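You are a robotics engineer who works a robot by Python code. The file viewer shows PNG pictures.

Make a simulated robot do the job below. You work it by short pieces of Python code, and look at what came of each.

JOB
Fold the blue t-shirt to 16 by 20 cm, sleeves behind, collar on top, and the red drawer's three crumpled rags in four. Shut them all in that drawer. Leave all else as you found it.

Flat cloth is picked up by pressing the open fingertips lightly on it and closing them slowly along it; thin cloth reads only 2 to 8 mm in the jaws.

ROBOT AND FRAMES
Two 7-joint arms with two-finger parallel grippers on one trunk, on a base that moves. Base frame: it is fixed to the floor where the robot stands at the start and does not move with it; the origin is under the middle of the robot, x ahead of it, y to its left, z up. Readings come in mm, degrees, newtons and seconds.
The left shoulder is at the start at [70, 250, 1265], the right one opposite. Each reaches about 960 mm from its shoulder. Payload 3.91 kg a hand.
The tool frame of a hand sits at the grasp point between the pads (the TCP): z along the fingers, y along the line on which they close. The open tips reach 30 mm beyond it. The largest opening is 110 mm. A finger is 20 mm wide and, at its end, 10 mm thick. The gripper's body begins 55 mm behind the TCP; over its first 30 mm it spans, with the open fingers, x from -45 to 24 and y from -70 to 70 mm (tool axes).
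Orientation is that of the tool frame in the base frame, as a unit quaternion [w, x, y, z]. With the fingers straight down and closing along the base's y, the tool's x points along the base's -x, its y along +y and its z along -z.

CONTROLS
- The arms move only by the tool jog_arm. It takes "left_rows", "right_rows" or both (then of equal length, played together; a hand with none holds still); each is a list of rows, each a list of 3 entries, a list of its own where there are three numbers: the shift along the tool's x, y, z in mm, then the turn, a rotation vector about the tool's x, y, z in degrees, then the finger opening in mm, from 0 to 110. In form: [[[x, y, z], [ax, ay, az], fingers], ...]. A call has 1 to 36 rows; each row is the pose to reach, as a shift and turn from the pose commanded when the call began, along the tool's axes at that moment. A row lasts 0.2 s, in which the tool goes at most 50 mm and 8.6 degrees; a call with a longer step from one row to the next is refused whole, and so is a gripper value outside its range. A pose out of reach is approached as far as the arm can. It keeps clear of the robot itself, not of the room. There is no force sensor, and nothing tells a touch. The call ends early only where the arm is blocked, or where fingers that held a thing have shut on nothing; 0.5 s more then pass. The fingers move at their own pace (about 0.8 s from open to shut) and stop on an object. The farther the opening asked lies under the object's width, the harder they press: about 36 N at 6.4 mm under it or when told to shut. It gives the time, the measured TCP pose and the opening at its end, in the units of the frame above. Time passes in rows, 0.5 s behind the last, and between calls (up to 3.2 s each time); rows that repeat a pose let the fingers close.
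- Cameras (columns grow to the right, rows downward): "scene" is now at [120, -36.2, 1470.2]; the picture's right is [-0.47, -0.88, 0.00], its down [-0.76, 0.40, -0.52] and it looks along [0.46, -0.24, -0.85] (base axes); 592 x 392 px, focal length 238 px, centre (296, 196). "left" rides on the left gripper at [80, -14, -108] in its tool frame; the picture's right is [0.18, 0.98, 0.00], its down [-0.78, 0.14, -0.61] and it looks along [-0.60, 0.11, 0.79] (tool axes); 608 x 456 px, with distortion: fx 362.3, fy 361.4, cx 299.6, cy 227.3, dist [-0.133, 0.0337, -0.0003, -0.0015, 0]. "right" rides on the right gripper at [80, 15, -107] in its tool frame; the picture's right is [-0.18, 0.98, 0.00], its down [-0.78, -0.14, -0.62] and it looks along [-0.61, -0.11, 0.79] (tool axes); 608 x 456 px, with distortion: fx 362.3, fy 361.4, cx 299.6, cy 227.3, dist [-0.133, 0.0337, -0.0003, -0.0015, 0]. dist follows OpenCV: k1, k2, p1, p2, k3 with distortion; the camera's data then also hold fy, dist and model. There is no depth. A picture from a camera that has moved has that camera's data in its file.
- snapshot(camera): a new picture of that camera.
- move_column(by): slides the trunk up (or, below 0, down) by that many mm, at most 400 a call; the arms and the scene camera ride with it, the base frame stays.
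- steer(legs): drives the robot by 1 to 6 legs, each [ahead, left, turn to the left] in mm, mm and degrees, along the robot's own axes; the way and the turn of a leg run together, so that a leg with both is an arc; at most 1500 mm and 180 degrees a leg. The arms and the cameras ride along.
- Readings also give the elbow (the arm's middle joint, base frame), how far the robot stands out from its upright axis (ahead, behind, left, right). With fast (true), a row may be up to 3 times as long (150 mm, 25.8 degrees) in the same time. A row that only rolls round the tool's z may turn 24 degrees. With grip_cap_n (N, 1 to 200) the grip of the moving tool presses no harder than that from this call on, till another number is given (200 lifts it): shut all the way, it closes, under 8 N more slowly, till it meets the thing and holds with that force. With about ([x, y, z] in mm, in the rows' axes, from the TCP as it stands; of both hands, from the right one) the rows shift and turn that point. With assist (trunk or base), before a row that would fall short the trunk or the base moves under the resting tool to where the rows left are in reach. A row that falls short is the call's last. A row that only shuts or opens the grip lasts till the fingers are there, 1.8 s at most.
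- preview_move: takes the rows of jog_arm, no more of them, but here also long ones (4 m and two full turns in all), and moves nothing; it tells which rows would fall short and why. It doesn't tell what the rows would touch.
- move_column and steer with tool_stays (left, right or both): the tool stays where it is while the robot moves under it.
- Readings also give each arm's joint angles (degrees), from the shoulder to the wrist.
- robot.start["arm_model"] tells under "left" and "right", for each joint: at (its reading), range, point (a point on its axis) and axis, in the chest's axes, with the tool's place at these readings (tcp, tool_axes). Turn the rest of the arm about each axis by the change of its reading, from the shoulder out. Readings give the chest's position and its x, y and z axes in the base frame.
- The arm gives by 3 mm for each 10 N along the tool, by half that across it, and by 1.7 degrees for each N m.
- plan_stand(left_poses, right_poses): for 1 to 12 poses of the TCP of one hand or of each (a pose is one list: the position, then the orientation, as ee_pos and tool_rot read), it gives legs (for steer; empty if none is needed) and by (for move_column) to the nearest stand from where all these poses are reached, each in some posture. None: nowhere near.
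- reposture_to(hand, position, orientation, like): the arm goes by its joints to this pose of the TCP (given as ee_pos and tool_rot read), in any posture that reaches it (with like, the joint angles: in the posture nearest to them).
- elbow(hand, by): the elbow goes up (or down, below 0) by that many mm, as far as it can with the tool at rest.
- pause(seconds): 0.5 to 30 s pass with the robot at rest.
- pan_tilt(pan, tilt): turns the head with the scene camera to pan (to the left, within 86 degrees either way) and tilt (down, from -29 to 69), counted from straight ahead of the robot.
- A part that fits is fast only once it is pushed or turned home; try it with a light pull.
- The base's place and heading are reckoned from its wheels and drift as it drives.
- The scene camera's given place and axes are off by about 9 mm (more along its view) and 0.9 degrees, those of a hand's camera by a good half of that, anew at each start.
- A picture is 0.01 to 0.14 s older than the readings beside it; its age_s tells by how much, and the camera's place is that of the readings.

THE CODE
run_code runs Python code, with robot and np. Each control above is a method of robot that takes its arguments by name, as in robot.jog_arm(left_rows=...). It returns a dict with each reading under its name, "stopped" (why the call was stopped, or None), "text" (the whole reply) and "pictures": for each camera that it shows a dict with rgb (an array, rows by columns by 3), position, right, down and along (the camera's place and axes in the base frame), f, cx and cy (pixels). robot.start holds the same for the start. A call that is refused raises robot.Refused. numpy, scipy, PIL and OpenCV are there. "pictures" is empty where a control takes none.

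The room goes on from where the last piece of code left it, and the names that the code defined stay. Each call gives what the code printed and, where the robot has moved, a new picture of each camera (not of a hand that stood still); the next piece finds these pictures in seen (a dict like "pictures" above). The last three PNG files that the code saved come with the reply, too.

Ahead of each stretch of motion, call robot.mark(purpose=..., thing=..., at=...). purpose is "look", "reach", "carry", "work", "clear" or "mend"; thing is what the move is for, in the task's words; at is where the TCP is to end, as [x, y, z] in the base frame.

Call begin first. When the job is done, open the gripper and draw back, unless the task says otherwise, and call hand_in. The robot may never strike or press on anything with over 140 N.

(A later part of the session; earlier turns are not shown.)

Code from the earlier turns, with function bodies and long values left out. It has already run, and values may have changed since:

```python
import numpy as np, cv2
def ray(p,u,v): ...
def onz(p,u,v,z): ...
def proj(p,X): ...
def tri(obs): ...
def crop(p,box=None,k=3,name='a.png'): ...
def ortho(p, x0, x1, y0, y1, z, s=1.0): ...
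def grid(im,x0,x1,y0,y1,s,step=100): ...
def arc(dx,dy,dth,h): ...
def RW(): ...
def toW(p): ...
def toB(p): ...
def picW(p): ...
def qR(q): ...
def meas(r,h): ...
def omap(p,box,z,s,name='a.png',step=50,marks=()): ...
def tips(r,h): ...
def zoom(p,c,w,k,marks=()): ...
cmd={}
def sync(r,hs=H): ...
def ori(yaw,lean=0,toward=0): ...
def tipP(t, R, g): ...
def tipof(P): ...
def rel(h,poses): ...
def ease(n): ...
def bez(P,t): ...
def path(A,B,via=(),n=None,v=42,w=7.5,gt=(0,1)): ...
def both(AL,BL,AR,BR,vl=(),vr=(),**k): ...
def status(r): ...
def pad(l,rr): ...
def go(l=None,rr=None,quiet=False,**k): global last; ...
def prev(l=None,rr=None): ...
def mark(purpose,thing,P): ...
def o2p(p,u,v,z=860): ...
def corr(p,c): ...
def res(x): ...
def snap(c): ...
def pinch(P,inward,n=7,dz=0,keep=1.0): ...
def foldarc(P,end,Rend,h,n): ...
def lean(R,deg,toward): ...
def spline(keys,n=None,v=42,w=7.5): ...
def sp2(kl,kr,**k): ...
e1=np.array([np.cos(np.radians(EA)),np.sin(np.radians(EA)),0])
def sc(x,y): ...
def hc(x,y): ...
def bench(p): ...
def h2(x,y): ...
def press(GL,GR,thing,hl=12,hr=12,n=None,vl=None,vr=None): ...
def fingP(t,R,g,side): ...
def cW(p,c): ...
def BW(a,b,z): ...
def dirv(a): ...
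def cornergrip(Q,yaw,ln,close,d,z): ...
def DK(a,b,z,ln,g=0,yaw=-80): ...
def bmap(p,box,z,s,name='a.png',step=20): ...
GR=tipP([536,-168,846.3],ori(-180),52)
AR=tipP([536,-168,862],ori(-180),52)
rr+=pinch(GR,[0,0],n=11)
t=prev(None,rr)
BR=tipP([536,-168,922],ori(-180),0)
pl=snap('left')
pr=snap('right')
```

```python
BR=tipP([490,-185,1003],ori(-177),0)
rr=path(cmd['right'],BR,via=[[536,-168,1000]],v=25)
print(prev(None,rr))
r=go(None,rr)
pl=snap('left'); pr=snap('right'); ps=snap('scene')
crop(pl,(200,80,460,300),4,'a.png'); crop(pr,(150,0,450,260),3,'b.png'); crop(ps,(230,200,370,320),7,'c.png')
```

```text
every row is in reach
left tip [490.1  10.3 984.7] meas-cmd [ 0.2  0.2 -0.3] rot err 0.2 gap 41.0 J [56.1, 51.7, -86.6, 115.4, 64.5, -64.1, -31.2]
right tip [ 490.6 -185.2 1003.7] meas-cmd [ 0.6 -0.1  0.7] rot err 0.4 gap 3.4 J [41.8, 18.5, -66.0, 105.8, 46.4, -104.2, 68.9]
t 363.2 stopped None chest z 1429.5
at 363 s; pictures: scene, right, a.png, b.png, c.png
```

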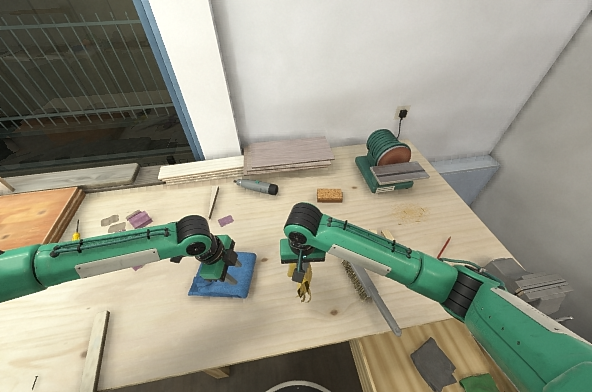

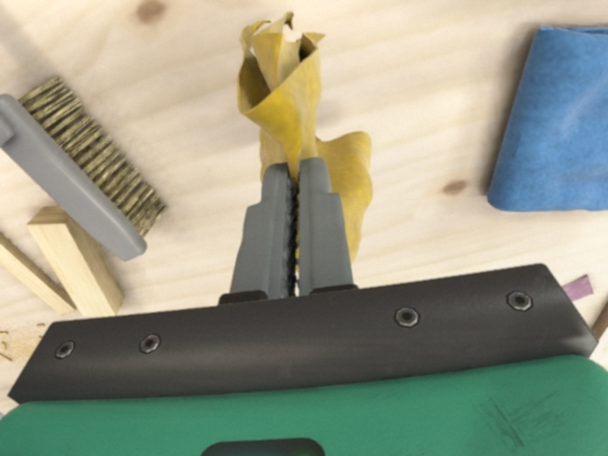

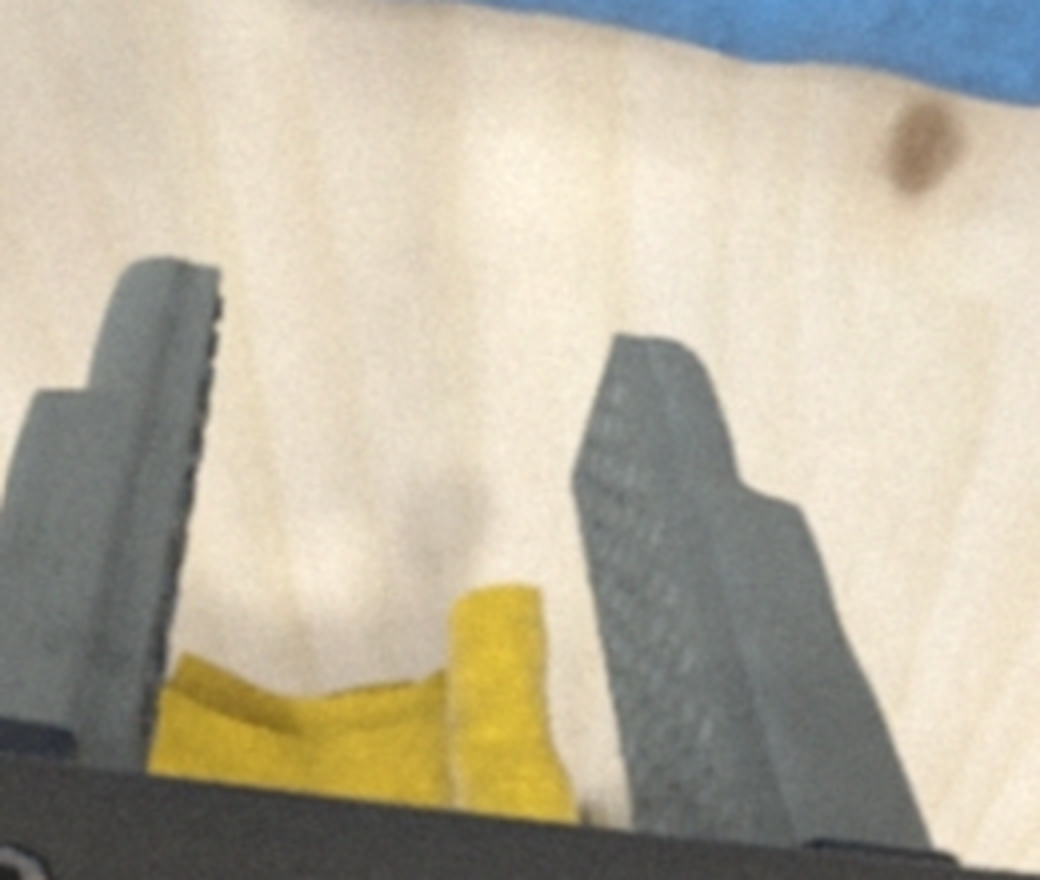

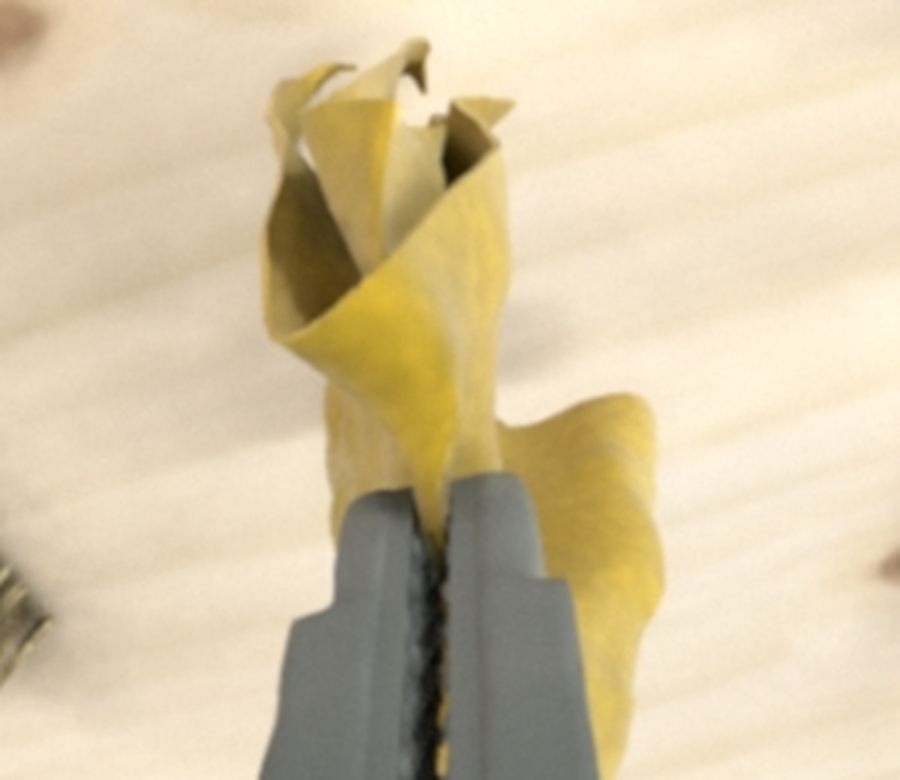

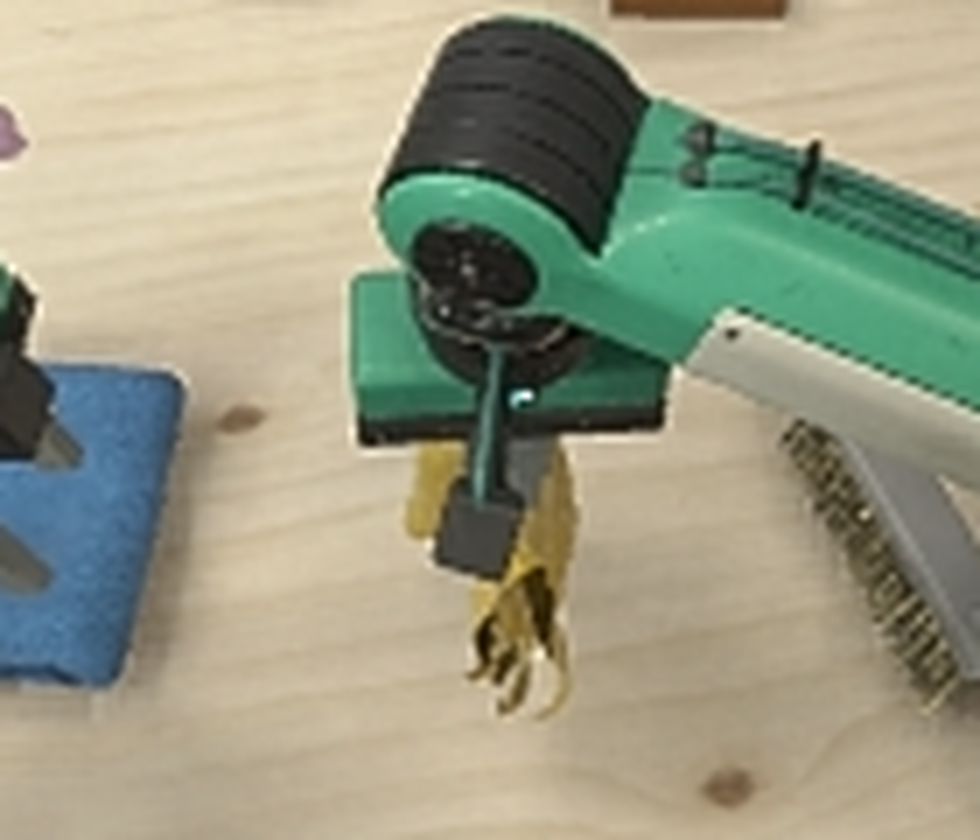

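```python
def DS(a,b,z,side=0,rear=0,g=0): return tipP(BW(a,b,z),lean(lean(ori(-170),rear,10),side,-80),g)
kr=[cmd['right'],tipP([390,-230,1000],ori(-175,3,-60),0),tipP([295,-292,985],ori(-173,6,-40),0),tipP([225,-375,915],ori(-171,6,-40),0),tipP([160,-455,860],ori(-170,5,-60),0),DS(-238,172,770,6,2)]
rr=spline(kr,v=38)
t=prev(None,rr); print(t,len(rr))
if 'every row' in t:
    mark('carry','yellow rag',kr[-1])
    r=go(None,rr)
    pr=snap('right')
    crop(pr,None,2,'a.png')
```

```text
every row is in reach 18
left tip [490.1   8.7 984.8] meas-cmd [ 0.1 -1.5 -0.2] rot err 0.4 gap 41.0 J [56.0, 51.5, -86.6, 115.0, 64.6, -64.0, -31.4]
right tip [ 146.5 -482.5  771.3] meas-cmd [-1.1 -0.3  1.3] rot err 0.3 gap 3.4 J [2.4, 65.0, -83.5, 114.2, 16.1, -45.0, 67.0]
t 369.7 stopped None chest z 1430.7
at 370 s; pictures: scene, right, a.png
```

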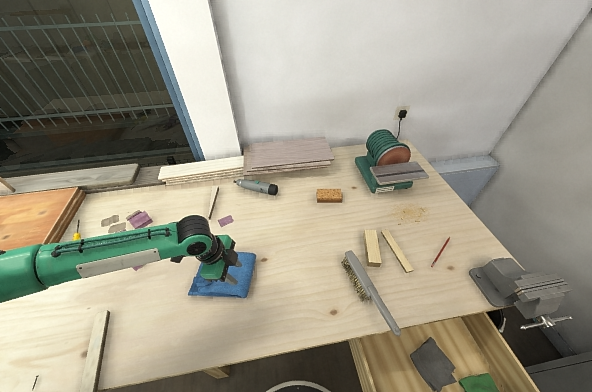

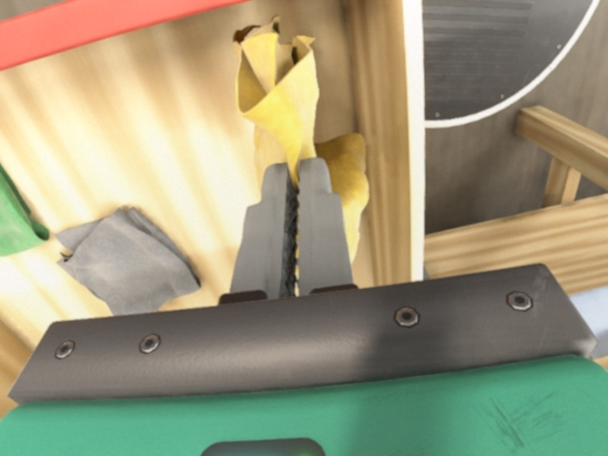

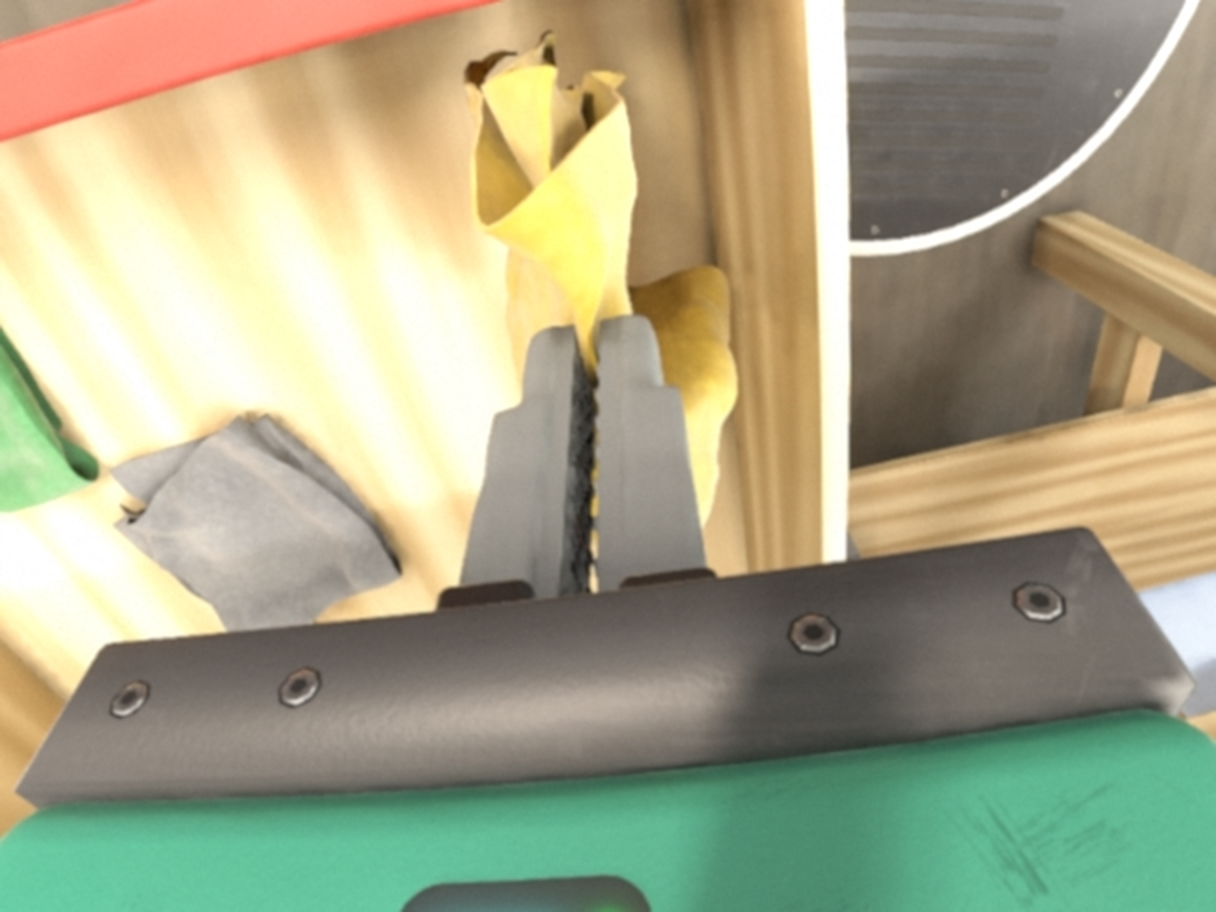

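```python
print([bench(onz(pr,x,y,725)) for x,y in ((2,69),(245,1),(2,20))],[bench(onz(pr,x,y,608)) for x,y in ((131,206),(55,234),(45,236))])
kr=[cmd['right'],DS(-239,168,740,8,2),DS(-239,150,720,8,2),DS(-239,112,697,8,3),DS(-239,68,662,8,3),DS(-239,22,630,8,4),DS(-239,-48,617,8,5)]
rr=spline(kr,v=24,w=5)
P=kr[-1]
for q in ([94,15,-94],[94,35,-94],[94,-5,-94],[70,35,-112]): print(q,bench(P[0]+P[1].apply(q)))
t=prev(None,rr); print(t,len(rr))
if 'every row' in t:
    mark('carry','yellow rag',kr[-1])
    r=go(None,rr)
    pr=snap('right')
    crop(pr,None,2,'a.png'); bmap(pr,(-330,-100,-160,140),610,3.5,'b.png')
```

```text
[array([-308.1,   45.3,  725. ]), array([-308.3,  164.9,  725. ]), array([-326.7,   57.6,  725. ])] [array([-163.6,   10.5,  608. ]), array([-152.8,  -78.9,  608. ]), array([-153.2,  -90.4,  608. ])]
[94, 15, -94] [-321.8  -51.5  749.5]
[94, 35, -94] [-321.8  -31.7  752.3]
[94, -5, -94] [-321.8  -71.3  746.7]
[70, 35, -112] [-296.4  -33.9  768. ]
every row is in reach 15
left tip [490.3   8.5 984.6] meas-cmd [ 0.3 -1.7 -0.4] rot err 0.4 gap 41.0 J [56.0, 51.5, -86.6, 115.1, 64.6, -64.0, -31.3]
right tip [ 183.8 -698.6  618.6] meas-cmd [-1.2  0.5  1.6] rot err 0.2 gap 3.4 J [18.5, 56.7, -104.5, 62.8, 107.3, -11.7, -18.6]
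t 375.4 stopped None chest z 1430.2
at 375 s; pictures: scene, right, a.png, b.png
```

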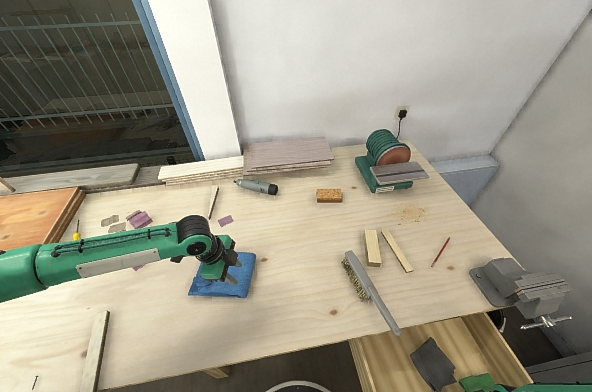

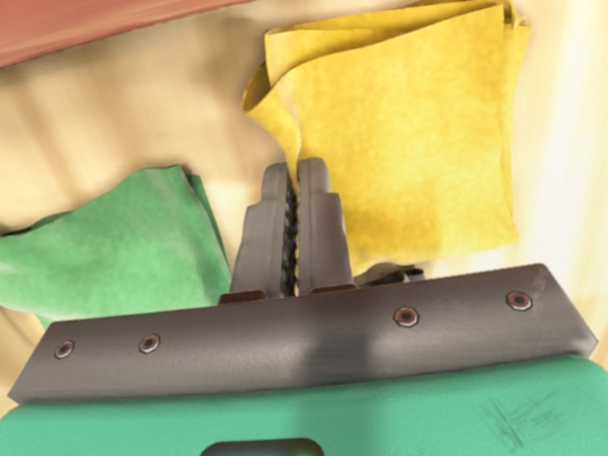

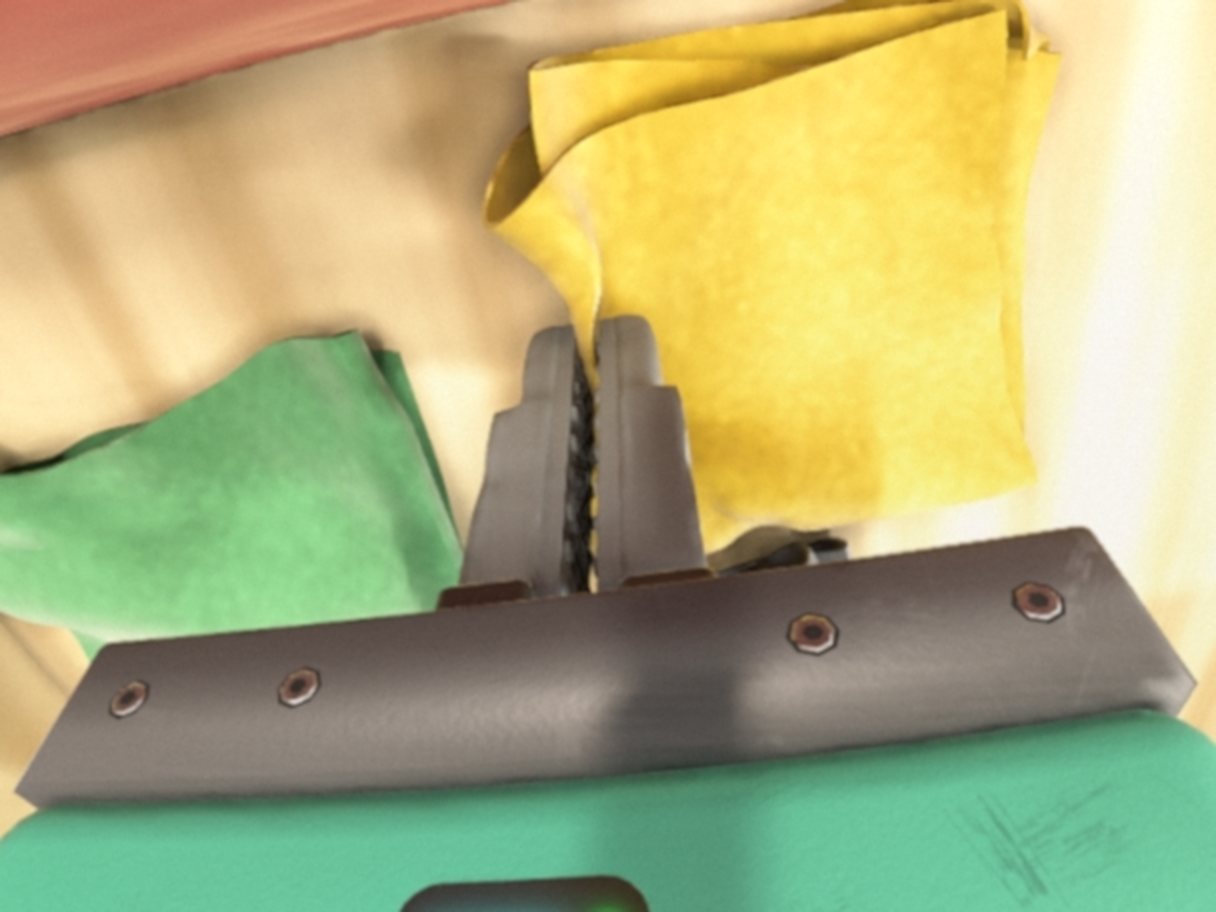

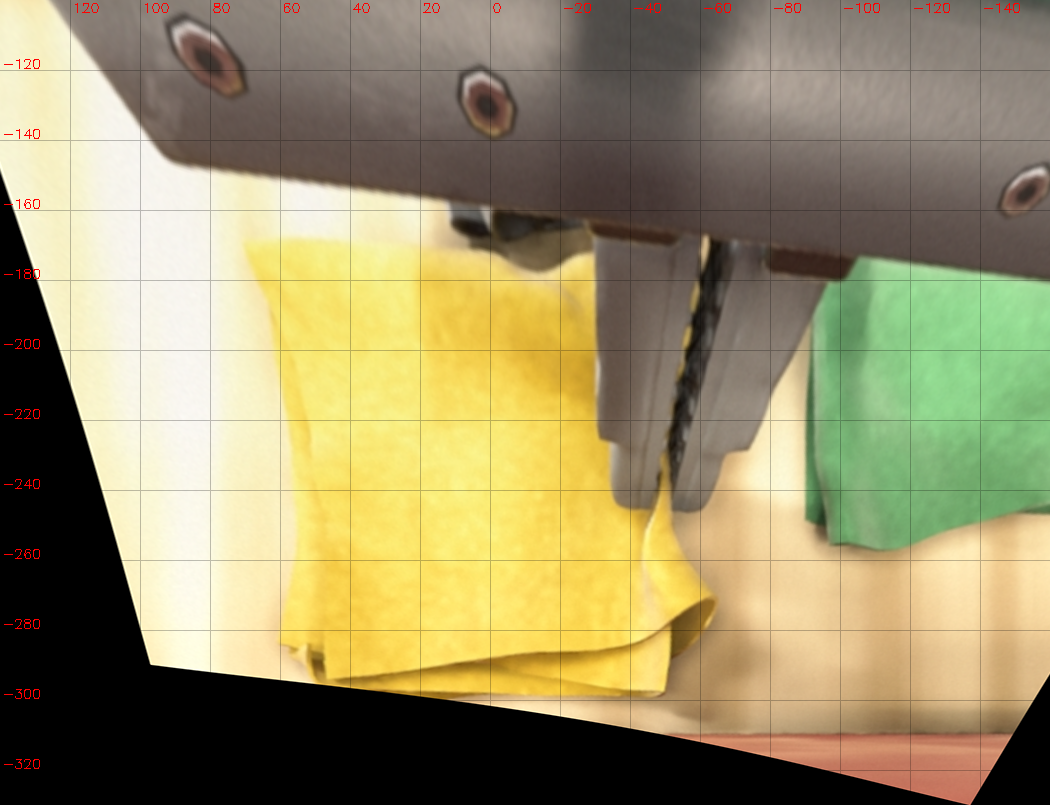

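```python
rr=[DS(-239,-54,614,8,5),DS(-239,-58,612,8,5),DS(-239,-62,612,8,5,12),DS(-239,-67,613,8,5,24),DS(-239,-68,620,8,5,28)]
E=tipP(BW(-150,-75,770),ori(-170),70)
rr+=path(rr[-1],E,via=[BW(-236,-70,740)],gt=(0.4,1))
t=prev(None,rr); print(t,len(rr))
if 'every row' in t:
    mark('clear','yellow rag',E)
    r=go(None,rr)
    pr=snap('right'); ps=snap('scene')
    crop(pr,None,2,'a.png'); bmap(pr,(-320,0,-240,120),612,3,'b.png'); bmap(ps,(-320,0,-240,120),612,3,'c.png')
```

```text
every row is in reach 11
left tip [490.2   8.2 984.9] meas-cmd [ 0.3 -1.9 -0.1] rot err 0.4 gap 41.0 J [56.0, 51.6, -86.6, 115.1, 64.5, -64.0, -31.3]
right tip [ 276.6 -709.8  771.6] meas-cmd [-0.5  0.5  1.6] rot err 0.3 gap 70.0 J [31.4, 76.3, -101.2, 93.7, 52.8, -25.9, 33.2]
t 378.1 stopped None chest z 1430.2
at 378 s; pictures: scene, right, a.png, b.png, c.png
```

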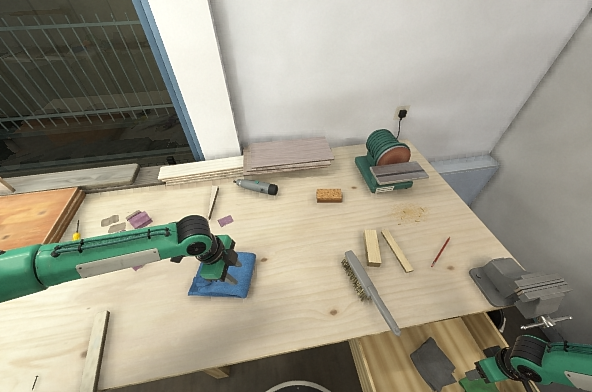

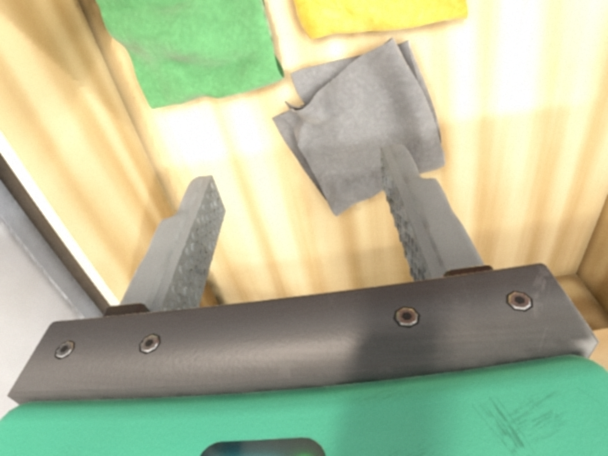

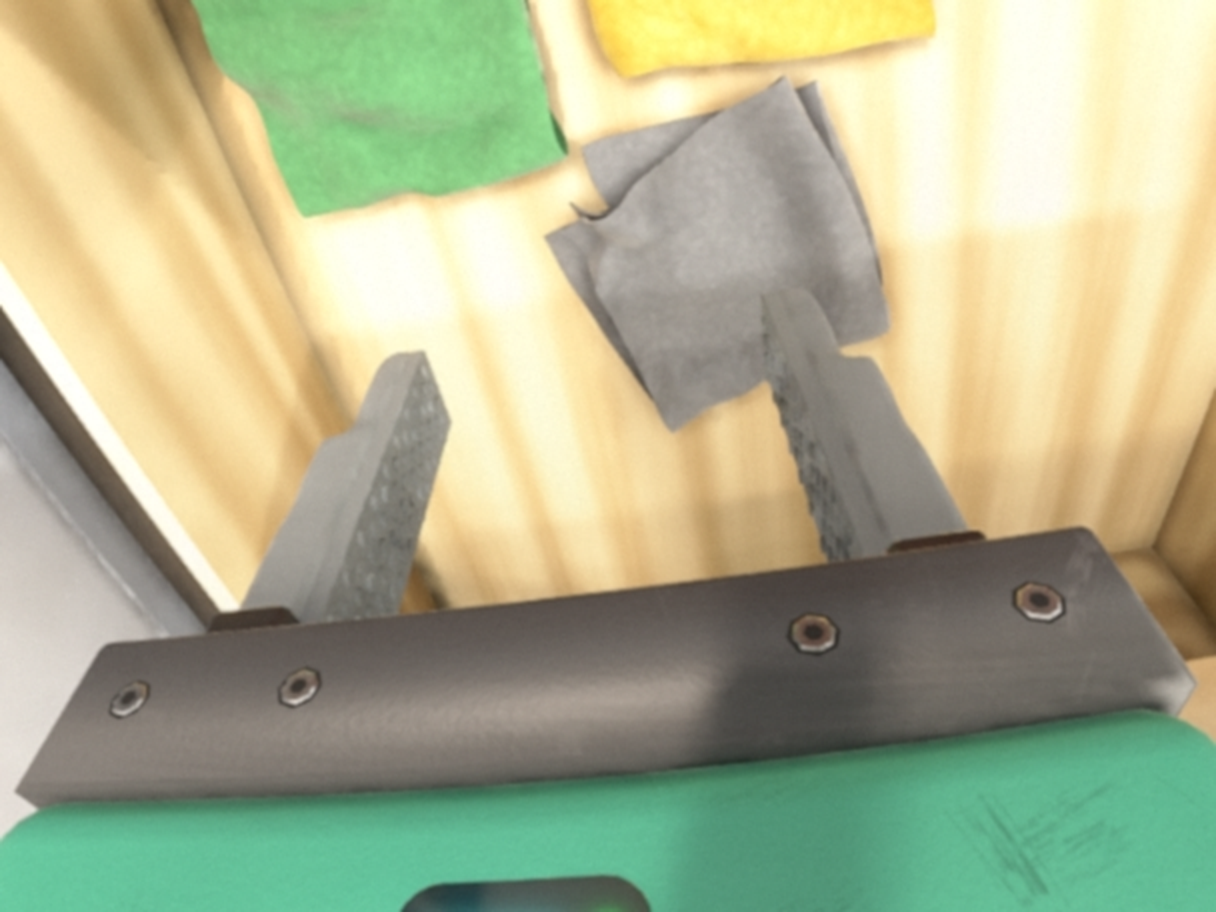

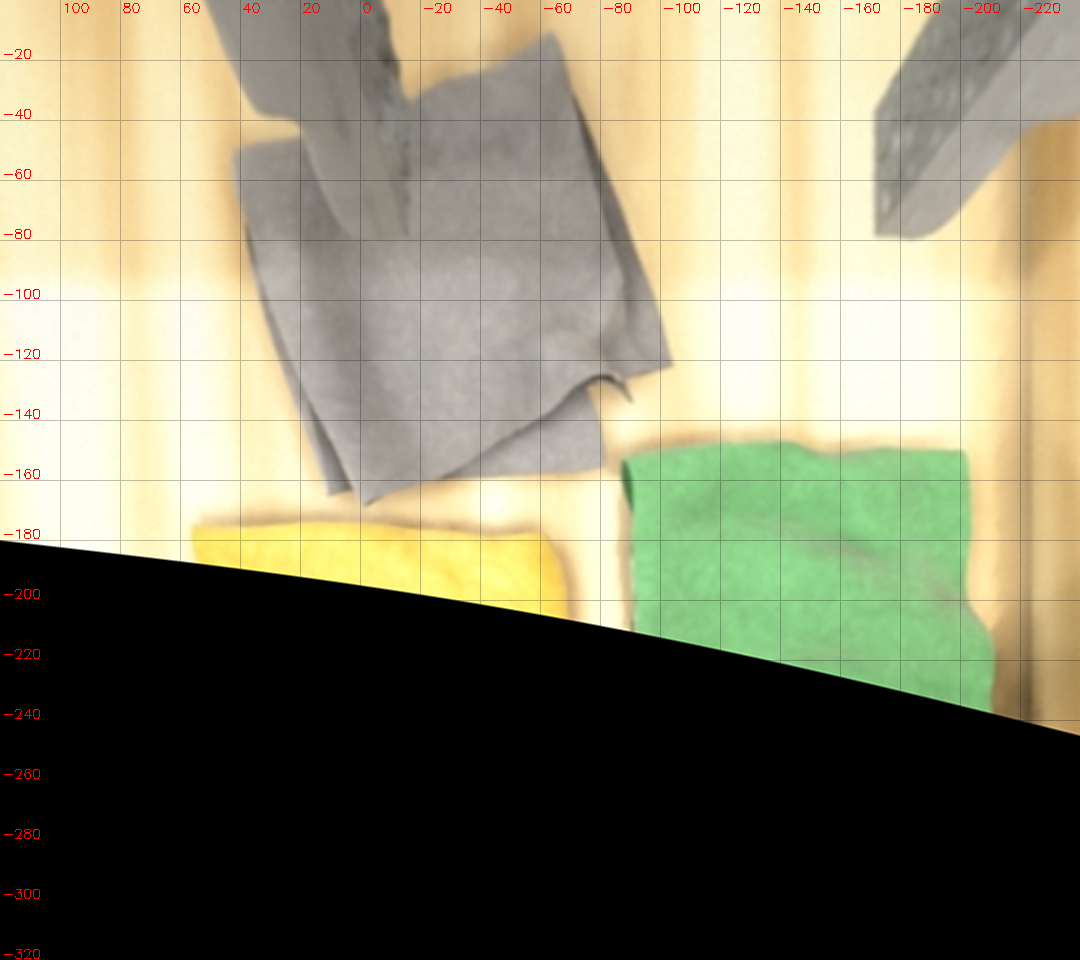

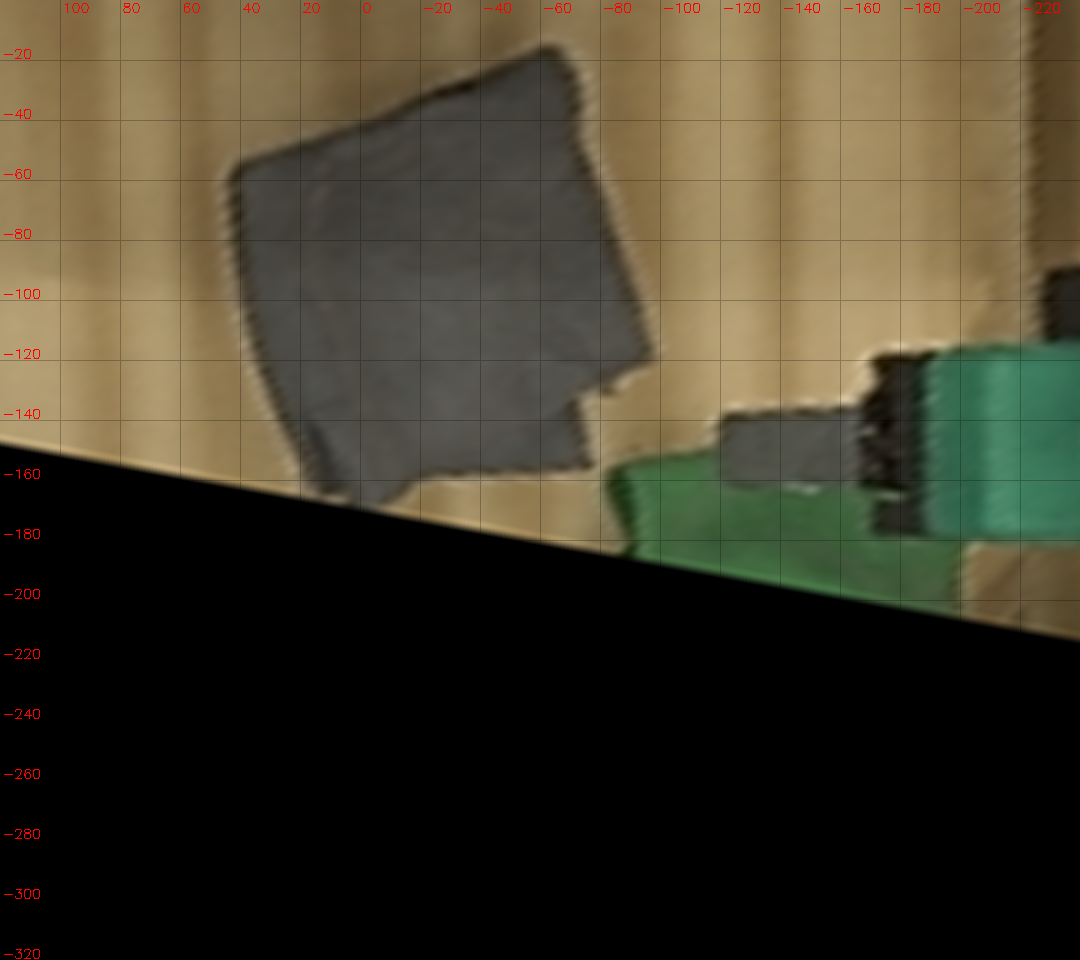

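```python
print(pr.keys())
p1,R1=meas(r,'right'); P0=DS(-239,-48,617,8,5); R0=P0[1]; p0=np.array([183.8,-698.6,618.6])-R0.apply([0,0,30.])
def moved(p,p1,R1,p0,R0):
    q=dict(p); T=R0*R1.inv(); q['position']=p0+T.apply(p['position']-p1)
    for k in ('right','down','along'): q[k]=T.apply(p[k])
    return q
pold=moved(pr,p1,R1,p0,R0)
for px in ((2,303),(20,312),(50,319),(2,237),(30,231),(70,212),(140,169),(178,166),(200,176),(36,315)):
    print(px,[np.round(bench(onz(pold,*px,z))[:2]).tolist() for z in (606,616,626,636,646)])
crop(pr,(80,0,320,130),5,'a.png')
```

```text
dict_keys(['position', 'right', 'down', 'along', 'f', 'cx', 'cy', 'fy', 'dist', 'model', 'age_s', 'rgb'])
(2, 303) [[-202.0, -221.0], [-209.0, -210.0], [-216.0, -199.0], [-223.0, -188.0], [-229.0, -177.0]]
(20, 312) [[-194.0, -215.0], [-201.0, -205.0], [-208.0, -194.0], [-216.0, -184.0], [-223.0, -173.0]]
(50, 319) [[-184.0, -202.0], [-192.0, -192.0], [-200.0, -182.0], [-208.0, -173.0], [-216.0, -163.0]]
(2, 237) [[-240.0, -195.0], [-245.0, -186.0], [-249.0, -176.0], [-253.0, -167.0], [-257.0, -158.0]]
(30, 231) [[-240.0, -179.0], [-244.0, -171.0], [-248.0, -163.0], [-253.0, -155.0], [-257.0, -146.0]]
(70, 212) [[-244.0, -155.0], [-248.0, -149.0], [-252.0, -142.0], [-256.0, -135.0], [-260.0, -129.0]]
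(140, 169) [[-256.0, -115.0], [-260.0, -111.0], [-263.0, -107.0], [-266.0, -103.0], [-269.0, -99.0]]
(178, 166) [[-254.0, -98.0], [-257.0, -96.0], [-260.0, -93.0], [-264.0, -90.0], [-267.0, -87.0]]
(200, 176) [[-247.0, -91.0], [-251.0, -88.0], [-254.0, -86.0], [-258.0, -83.0], [-262.0, -81.0]]
(36, 315) [[-189.0, -208.0], [-197.0, -198.0], [-205.0, -188.0], [-212.0, -177.0], [-220.0, -167.0]]
at 378 s; pictures: a.png
```

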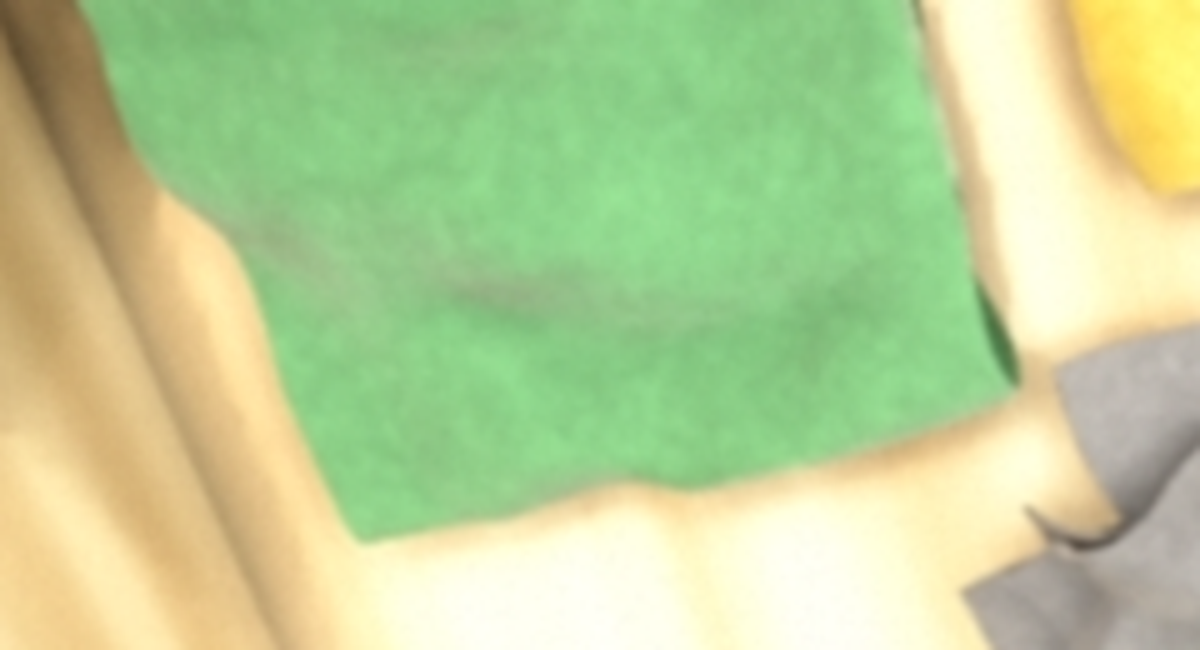

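```python
OG=ori(-80,4,100)
G=tipP(BW(-165,-147,601.8),OG,42); A=tipP(BW(-165,-147,630),OG,42)
rr=path(cmd['right'],A,via=[BW(-172,-130,740)],n=14,gt=(0,0.5))+path(A,G,n=3)+[G]
rr+=pinch(G,-e1[:2],n=9)
t=prev(None,rr); print(t,len(rr))
if 'every row' in t:
    mark('mend','green rag',G)
    r=go(None,rr)
    pr=snap('right')
    crop(pr,(150,0,608,330),2.5,'a.png')
```

```text
every row is in reach 28
left tip [489.9  10.1 984.7] meas-cmd [-0.1  0.  -0.3] rot err 0.2 gap 41.0 J [56.0, 51.5, -86.6, 115.1, 64.5, -64.0, -31.3]
right tip [ 256.8 -788.6  608.3] meas-cmd [ 1.1 -1.3  6.5] rot err 0.3 gap 6.5 J [21.0, 52.7, -104.4, 48.6, 102.7, -9.4, -104.4]
t 388.6 stopped None chest z 1430.6
at 389 s; pictures: scene, right, a.png
```

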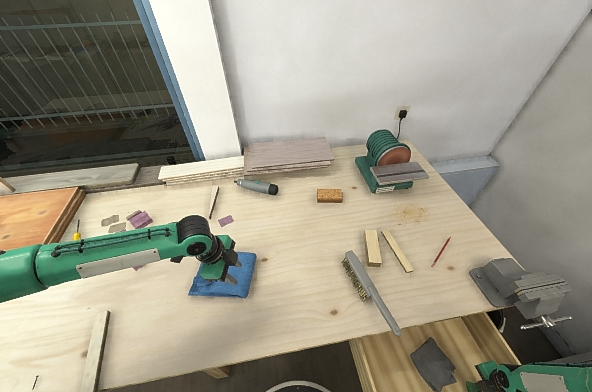

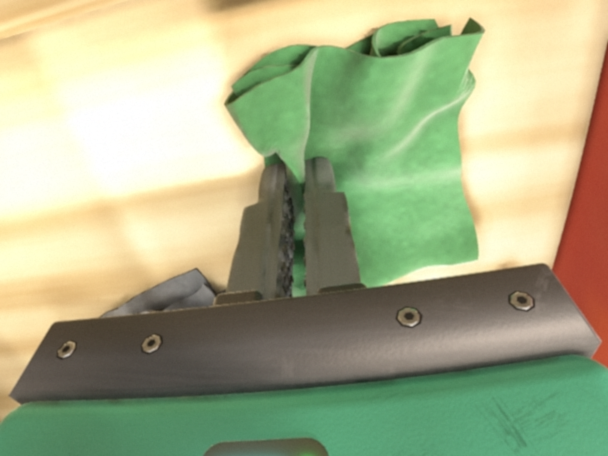

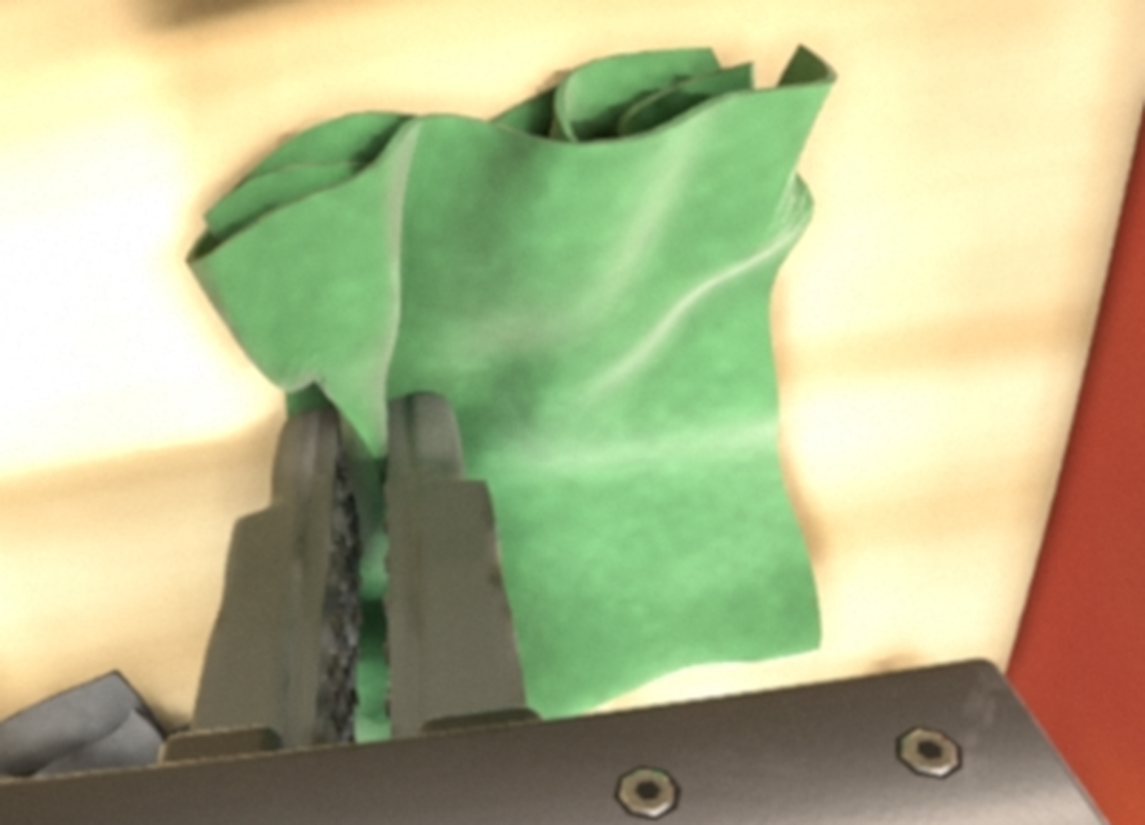

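```python
def DG(a,b,z,ln,g=0): return tipP(BW(a,b,z),lean(ori(-80,4,100),ln,10),g)
kr=[cmd['right'],DG(-195,-147,650,0),DG(-235,-148,715,4),DG(-268,-150,765,10)]
rr=spline(kr,v=26)
t=prev(None,rr); print(t,len(rr))
if 'every row' in t:
    r=go(None,rr)
    pr=snap('right')
    crop(pr,(130,0,480,280),3.2,'a.png')
```

```text
every row is in reach 9
left tip [489.8   8.3 985.1] meas-cmd [-0.1 -1.9  0.1] rot err 0.4 gap 41.0 J [56.0, 51.5, -86.6, 115.0, 64.5, -64.0, -31.3]
right tip [ 172.4 -804.6  766.3] meas-cmd [-1.6  0.1  1.3] rot err 0.3 gap 4.8 J [31.4, 79.2, -111.1, 86.6, 61.0, -22.9, -66.5]
t 390.8 stopped None chest z 1430.7
at 391 s; pictures: scene, right, a.png
```

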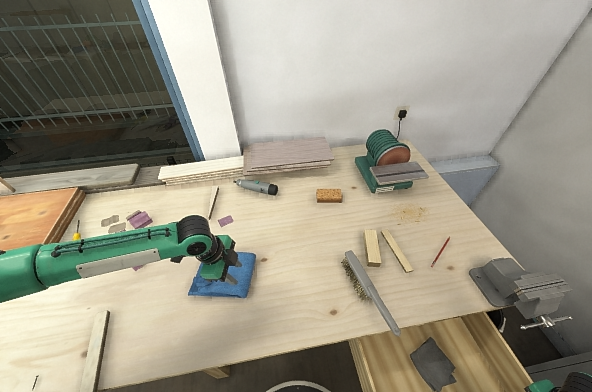

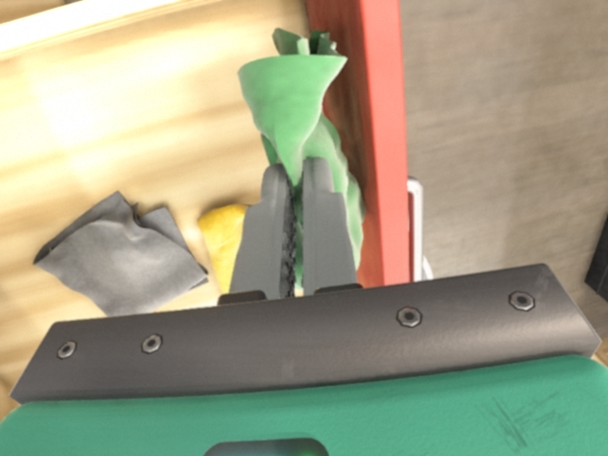

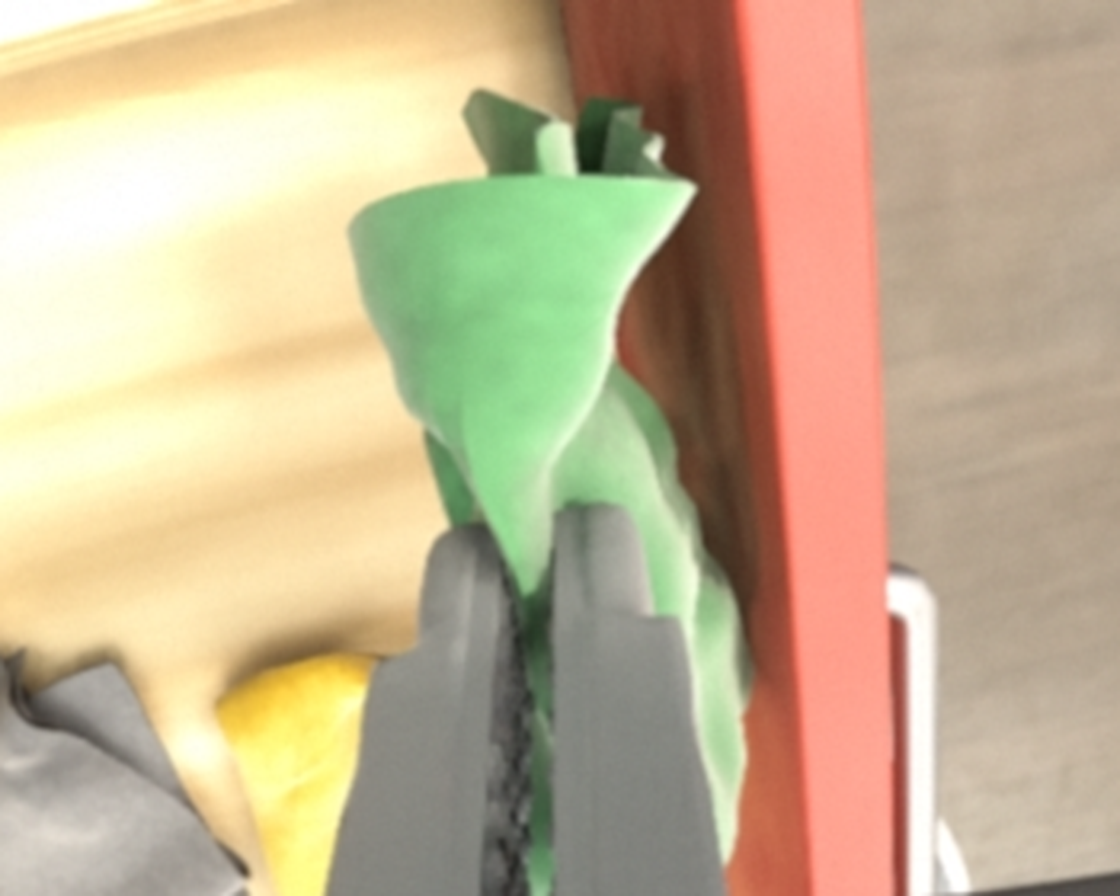

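```python
kr=[cmd['right'],DG(-264,-152,746,12),DG(-240,-154,726,12),DG(-203,-155,698,10),DG(-168,-156,662,4),DG(-142,-156,630,0),DG(-128,-156,616,-4)]
rr=spline(kr,v=22,w=5)
P=kr[-1]
for q in ([94,15,-94],[94,35,-94],[94,-5,-94],[0,0,-190],[0,0,-240]): print(q,bench(P[0]+P[1].apply(q)))
t=prev(None,rr); print(t,len(rr))
if 'every row' in t:
    mark('carry','green rag',P)
    r=go(None,rr)
    pr=snap('right')
    crop(pr,(150,0,608,330),2.5,'a.png'); bmap(pr,(-300,-60,-240,-40),610,4,'b.png')
```

```text
[94, 15, -94] [-152.  -241.1  744.9]
[94, 35, -94] [-172.  -241.1  743.5]
[94, -5, -94] [-132.1 -241.1  746.3]
[0, 0, -190] [-143.3 -140.7  834.9]
[0, 0, -240] [-146.8 -137.2  884.7]
every row is in reach 12
left tip [490.2   8.5 984.8] meas-cmd [ 0.2 -1.6 -0.2] rot err 0.4 gap 41.0 J [56.0, 51.5, -86.6, 115.1, 64.5, -64.0, -31.3]
right tip [ 311.4 -786.1  616.5] meas-cmd [-1.4  0.   0.5] rot err 0.3 gap 4.8 J [20.9, 52.6, -95.9, 47.5, 102.7, -11.9, -109.7]
t 395.4 stopped None chest z 1430.5
at 395 s; pictures: scene, right, a.png, b.png
```

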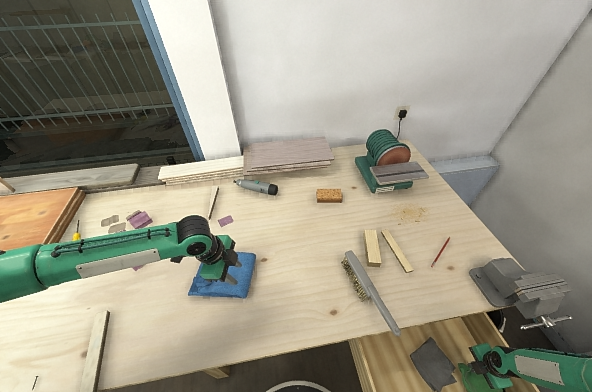

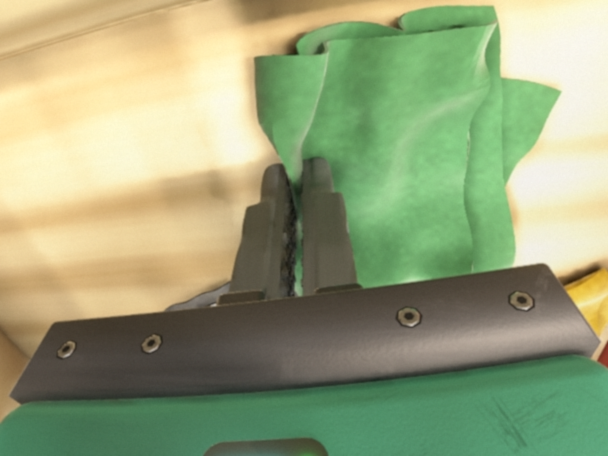

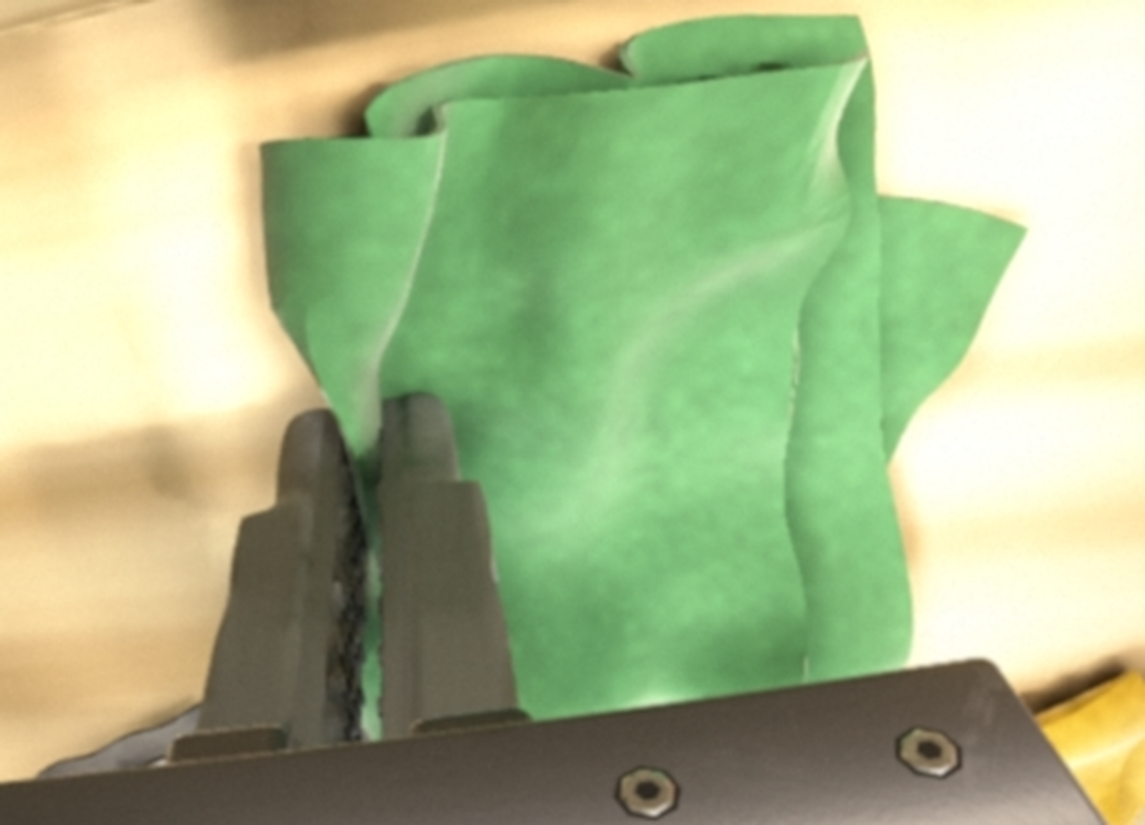

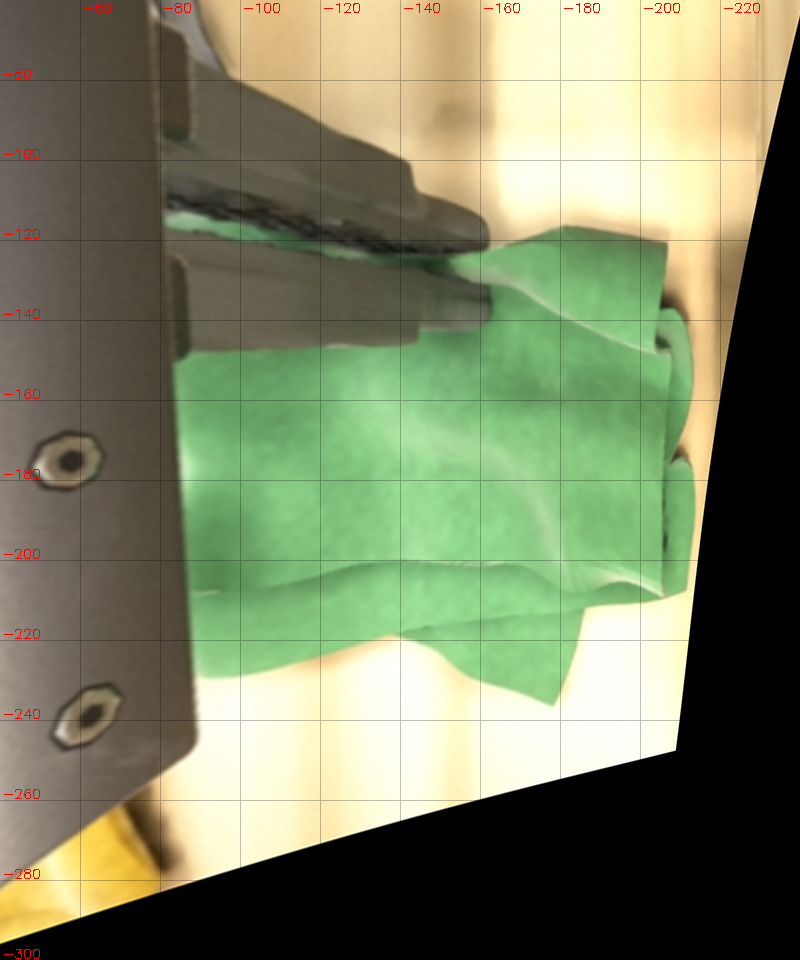

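```python
rr=[DG(-126,-156,613,-6),DG(-121,-156,613,-6,14),DG(-114,-156,613,-8,28),DG(-104,-156,614,-10,30),DG(-98,-156,618,-12,30)]
E=tipP(BW(-190,-70,735),ori(-80,0,100),60)
rr+=path(rr[-1],E,via=[BW(-118,-150,700)],gt=(0.4,1),v=30)
for P in rr[3:8]: print([np.round(bench(P[0]+P[1].apply(q))).tolist() for q in ([0,0,-190],[0,0,-240])])
t=prev(None,rr); print(t,len(rr))
if 'every row' in t:
    mark('clear','green rag',E)
    r=go(None,rr)
    pr=snap('right'); ps=snap('scene')
    crop(pr,None,2,'a.png'); bmap(pr,(-320,0,-240,120),612,3,'b.png'); bmap(ps,(-320,0,-240,120),612,3,'c.png')
```

```text
[[-142.0, -141.0, 830.0], [-151.0, -137.0, 879.0]]
[[-144.0, -141.0, 833.0], [-154.0, -137.0, 881.0]]
[[-144.0, -140.0, 848.0], [-153.0, -137.0, 897.0]]
[[-146.0, -137.0, 869.0], [-154.0, -135.0, 918.0]]
[[-151.0, -131.0, 891.0], [-158.0, -128.0, 941.0]]
every row is in reach 13
left tip [490.    8.4 984.9] meas-cmd [ 0.1 -1.8 -0.1] rot err 0.4 gap 41.0 J [56.0, 51.5, -86.6, 115.0, 64.5, -64.0, -31.3]
right tip [ 235.  -711.3  736.2] meas-cmd [-1.8  0.9  1.2] rot err 0.2 gap 59.7 J [17.0, 73.6, -91.1, 89.5, 46.5, -22.3, -53.7]
t 398.8 stopped None chest z 1430.8
at 399 s; pictures: scene, right, a.png, b.png, c.png
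```

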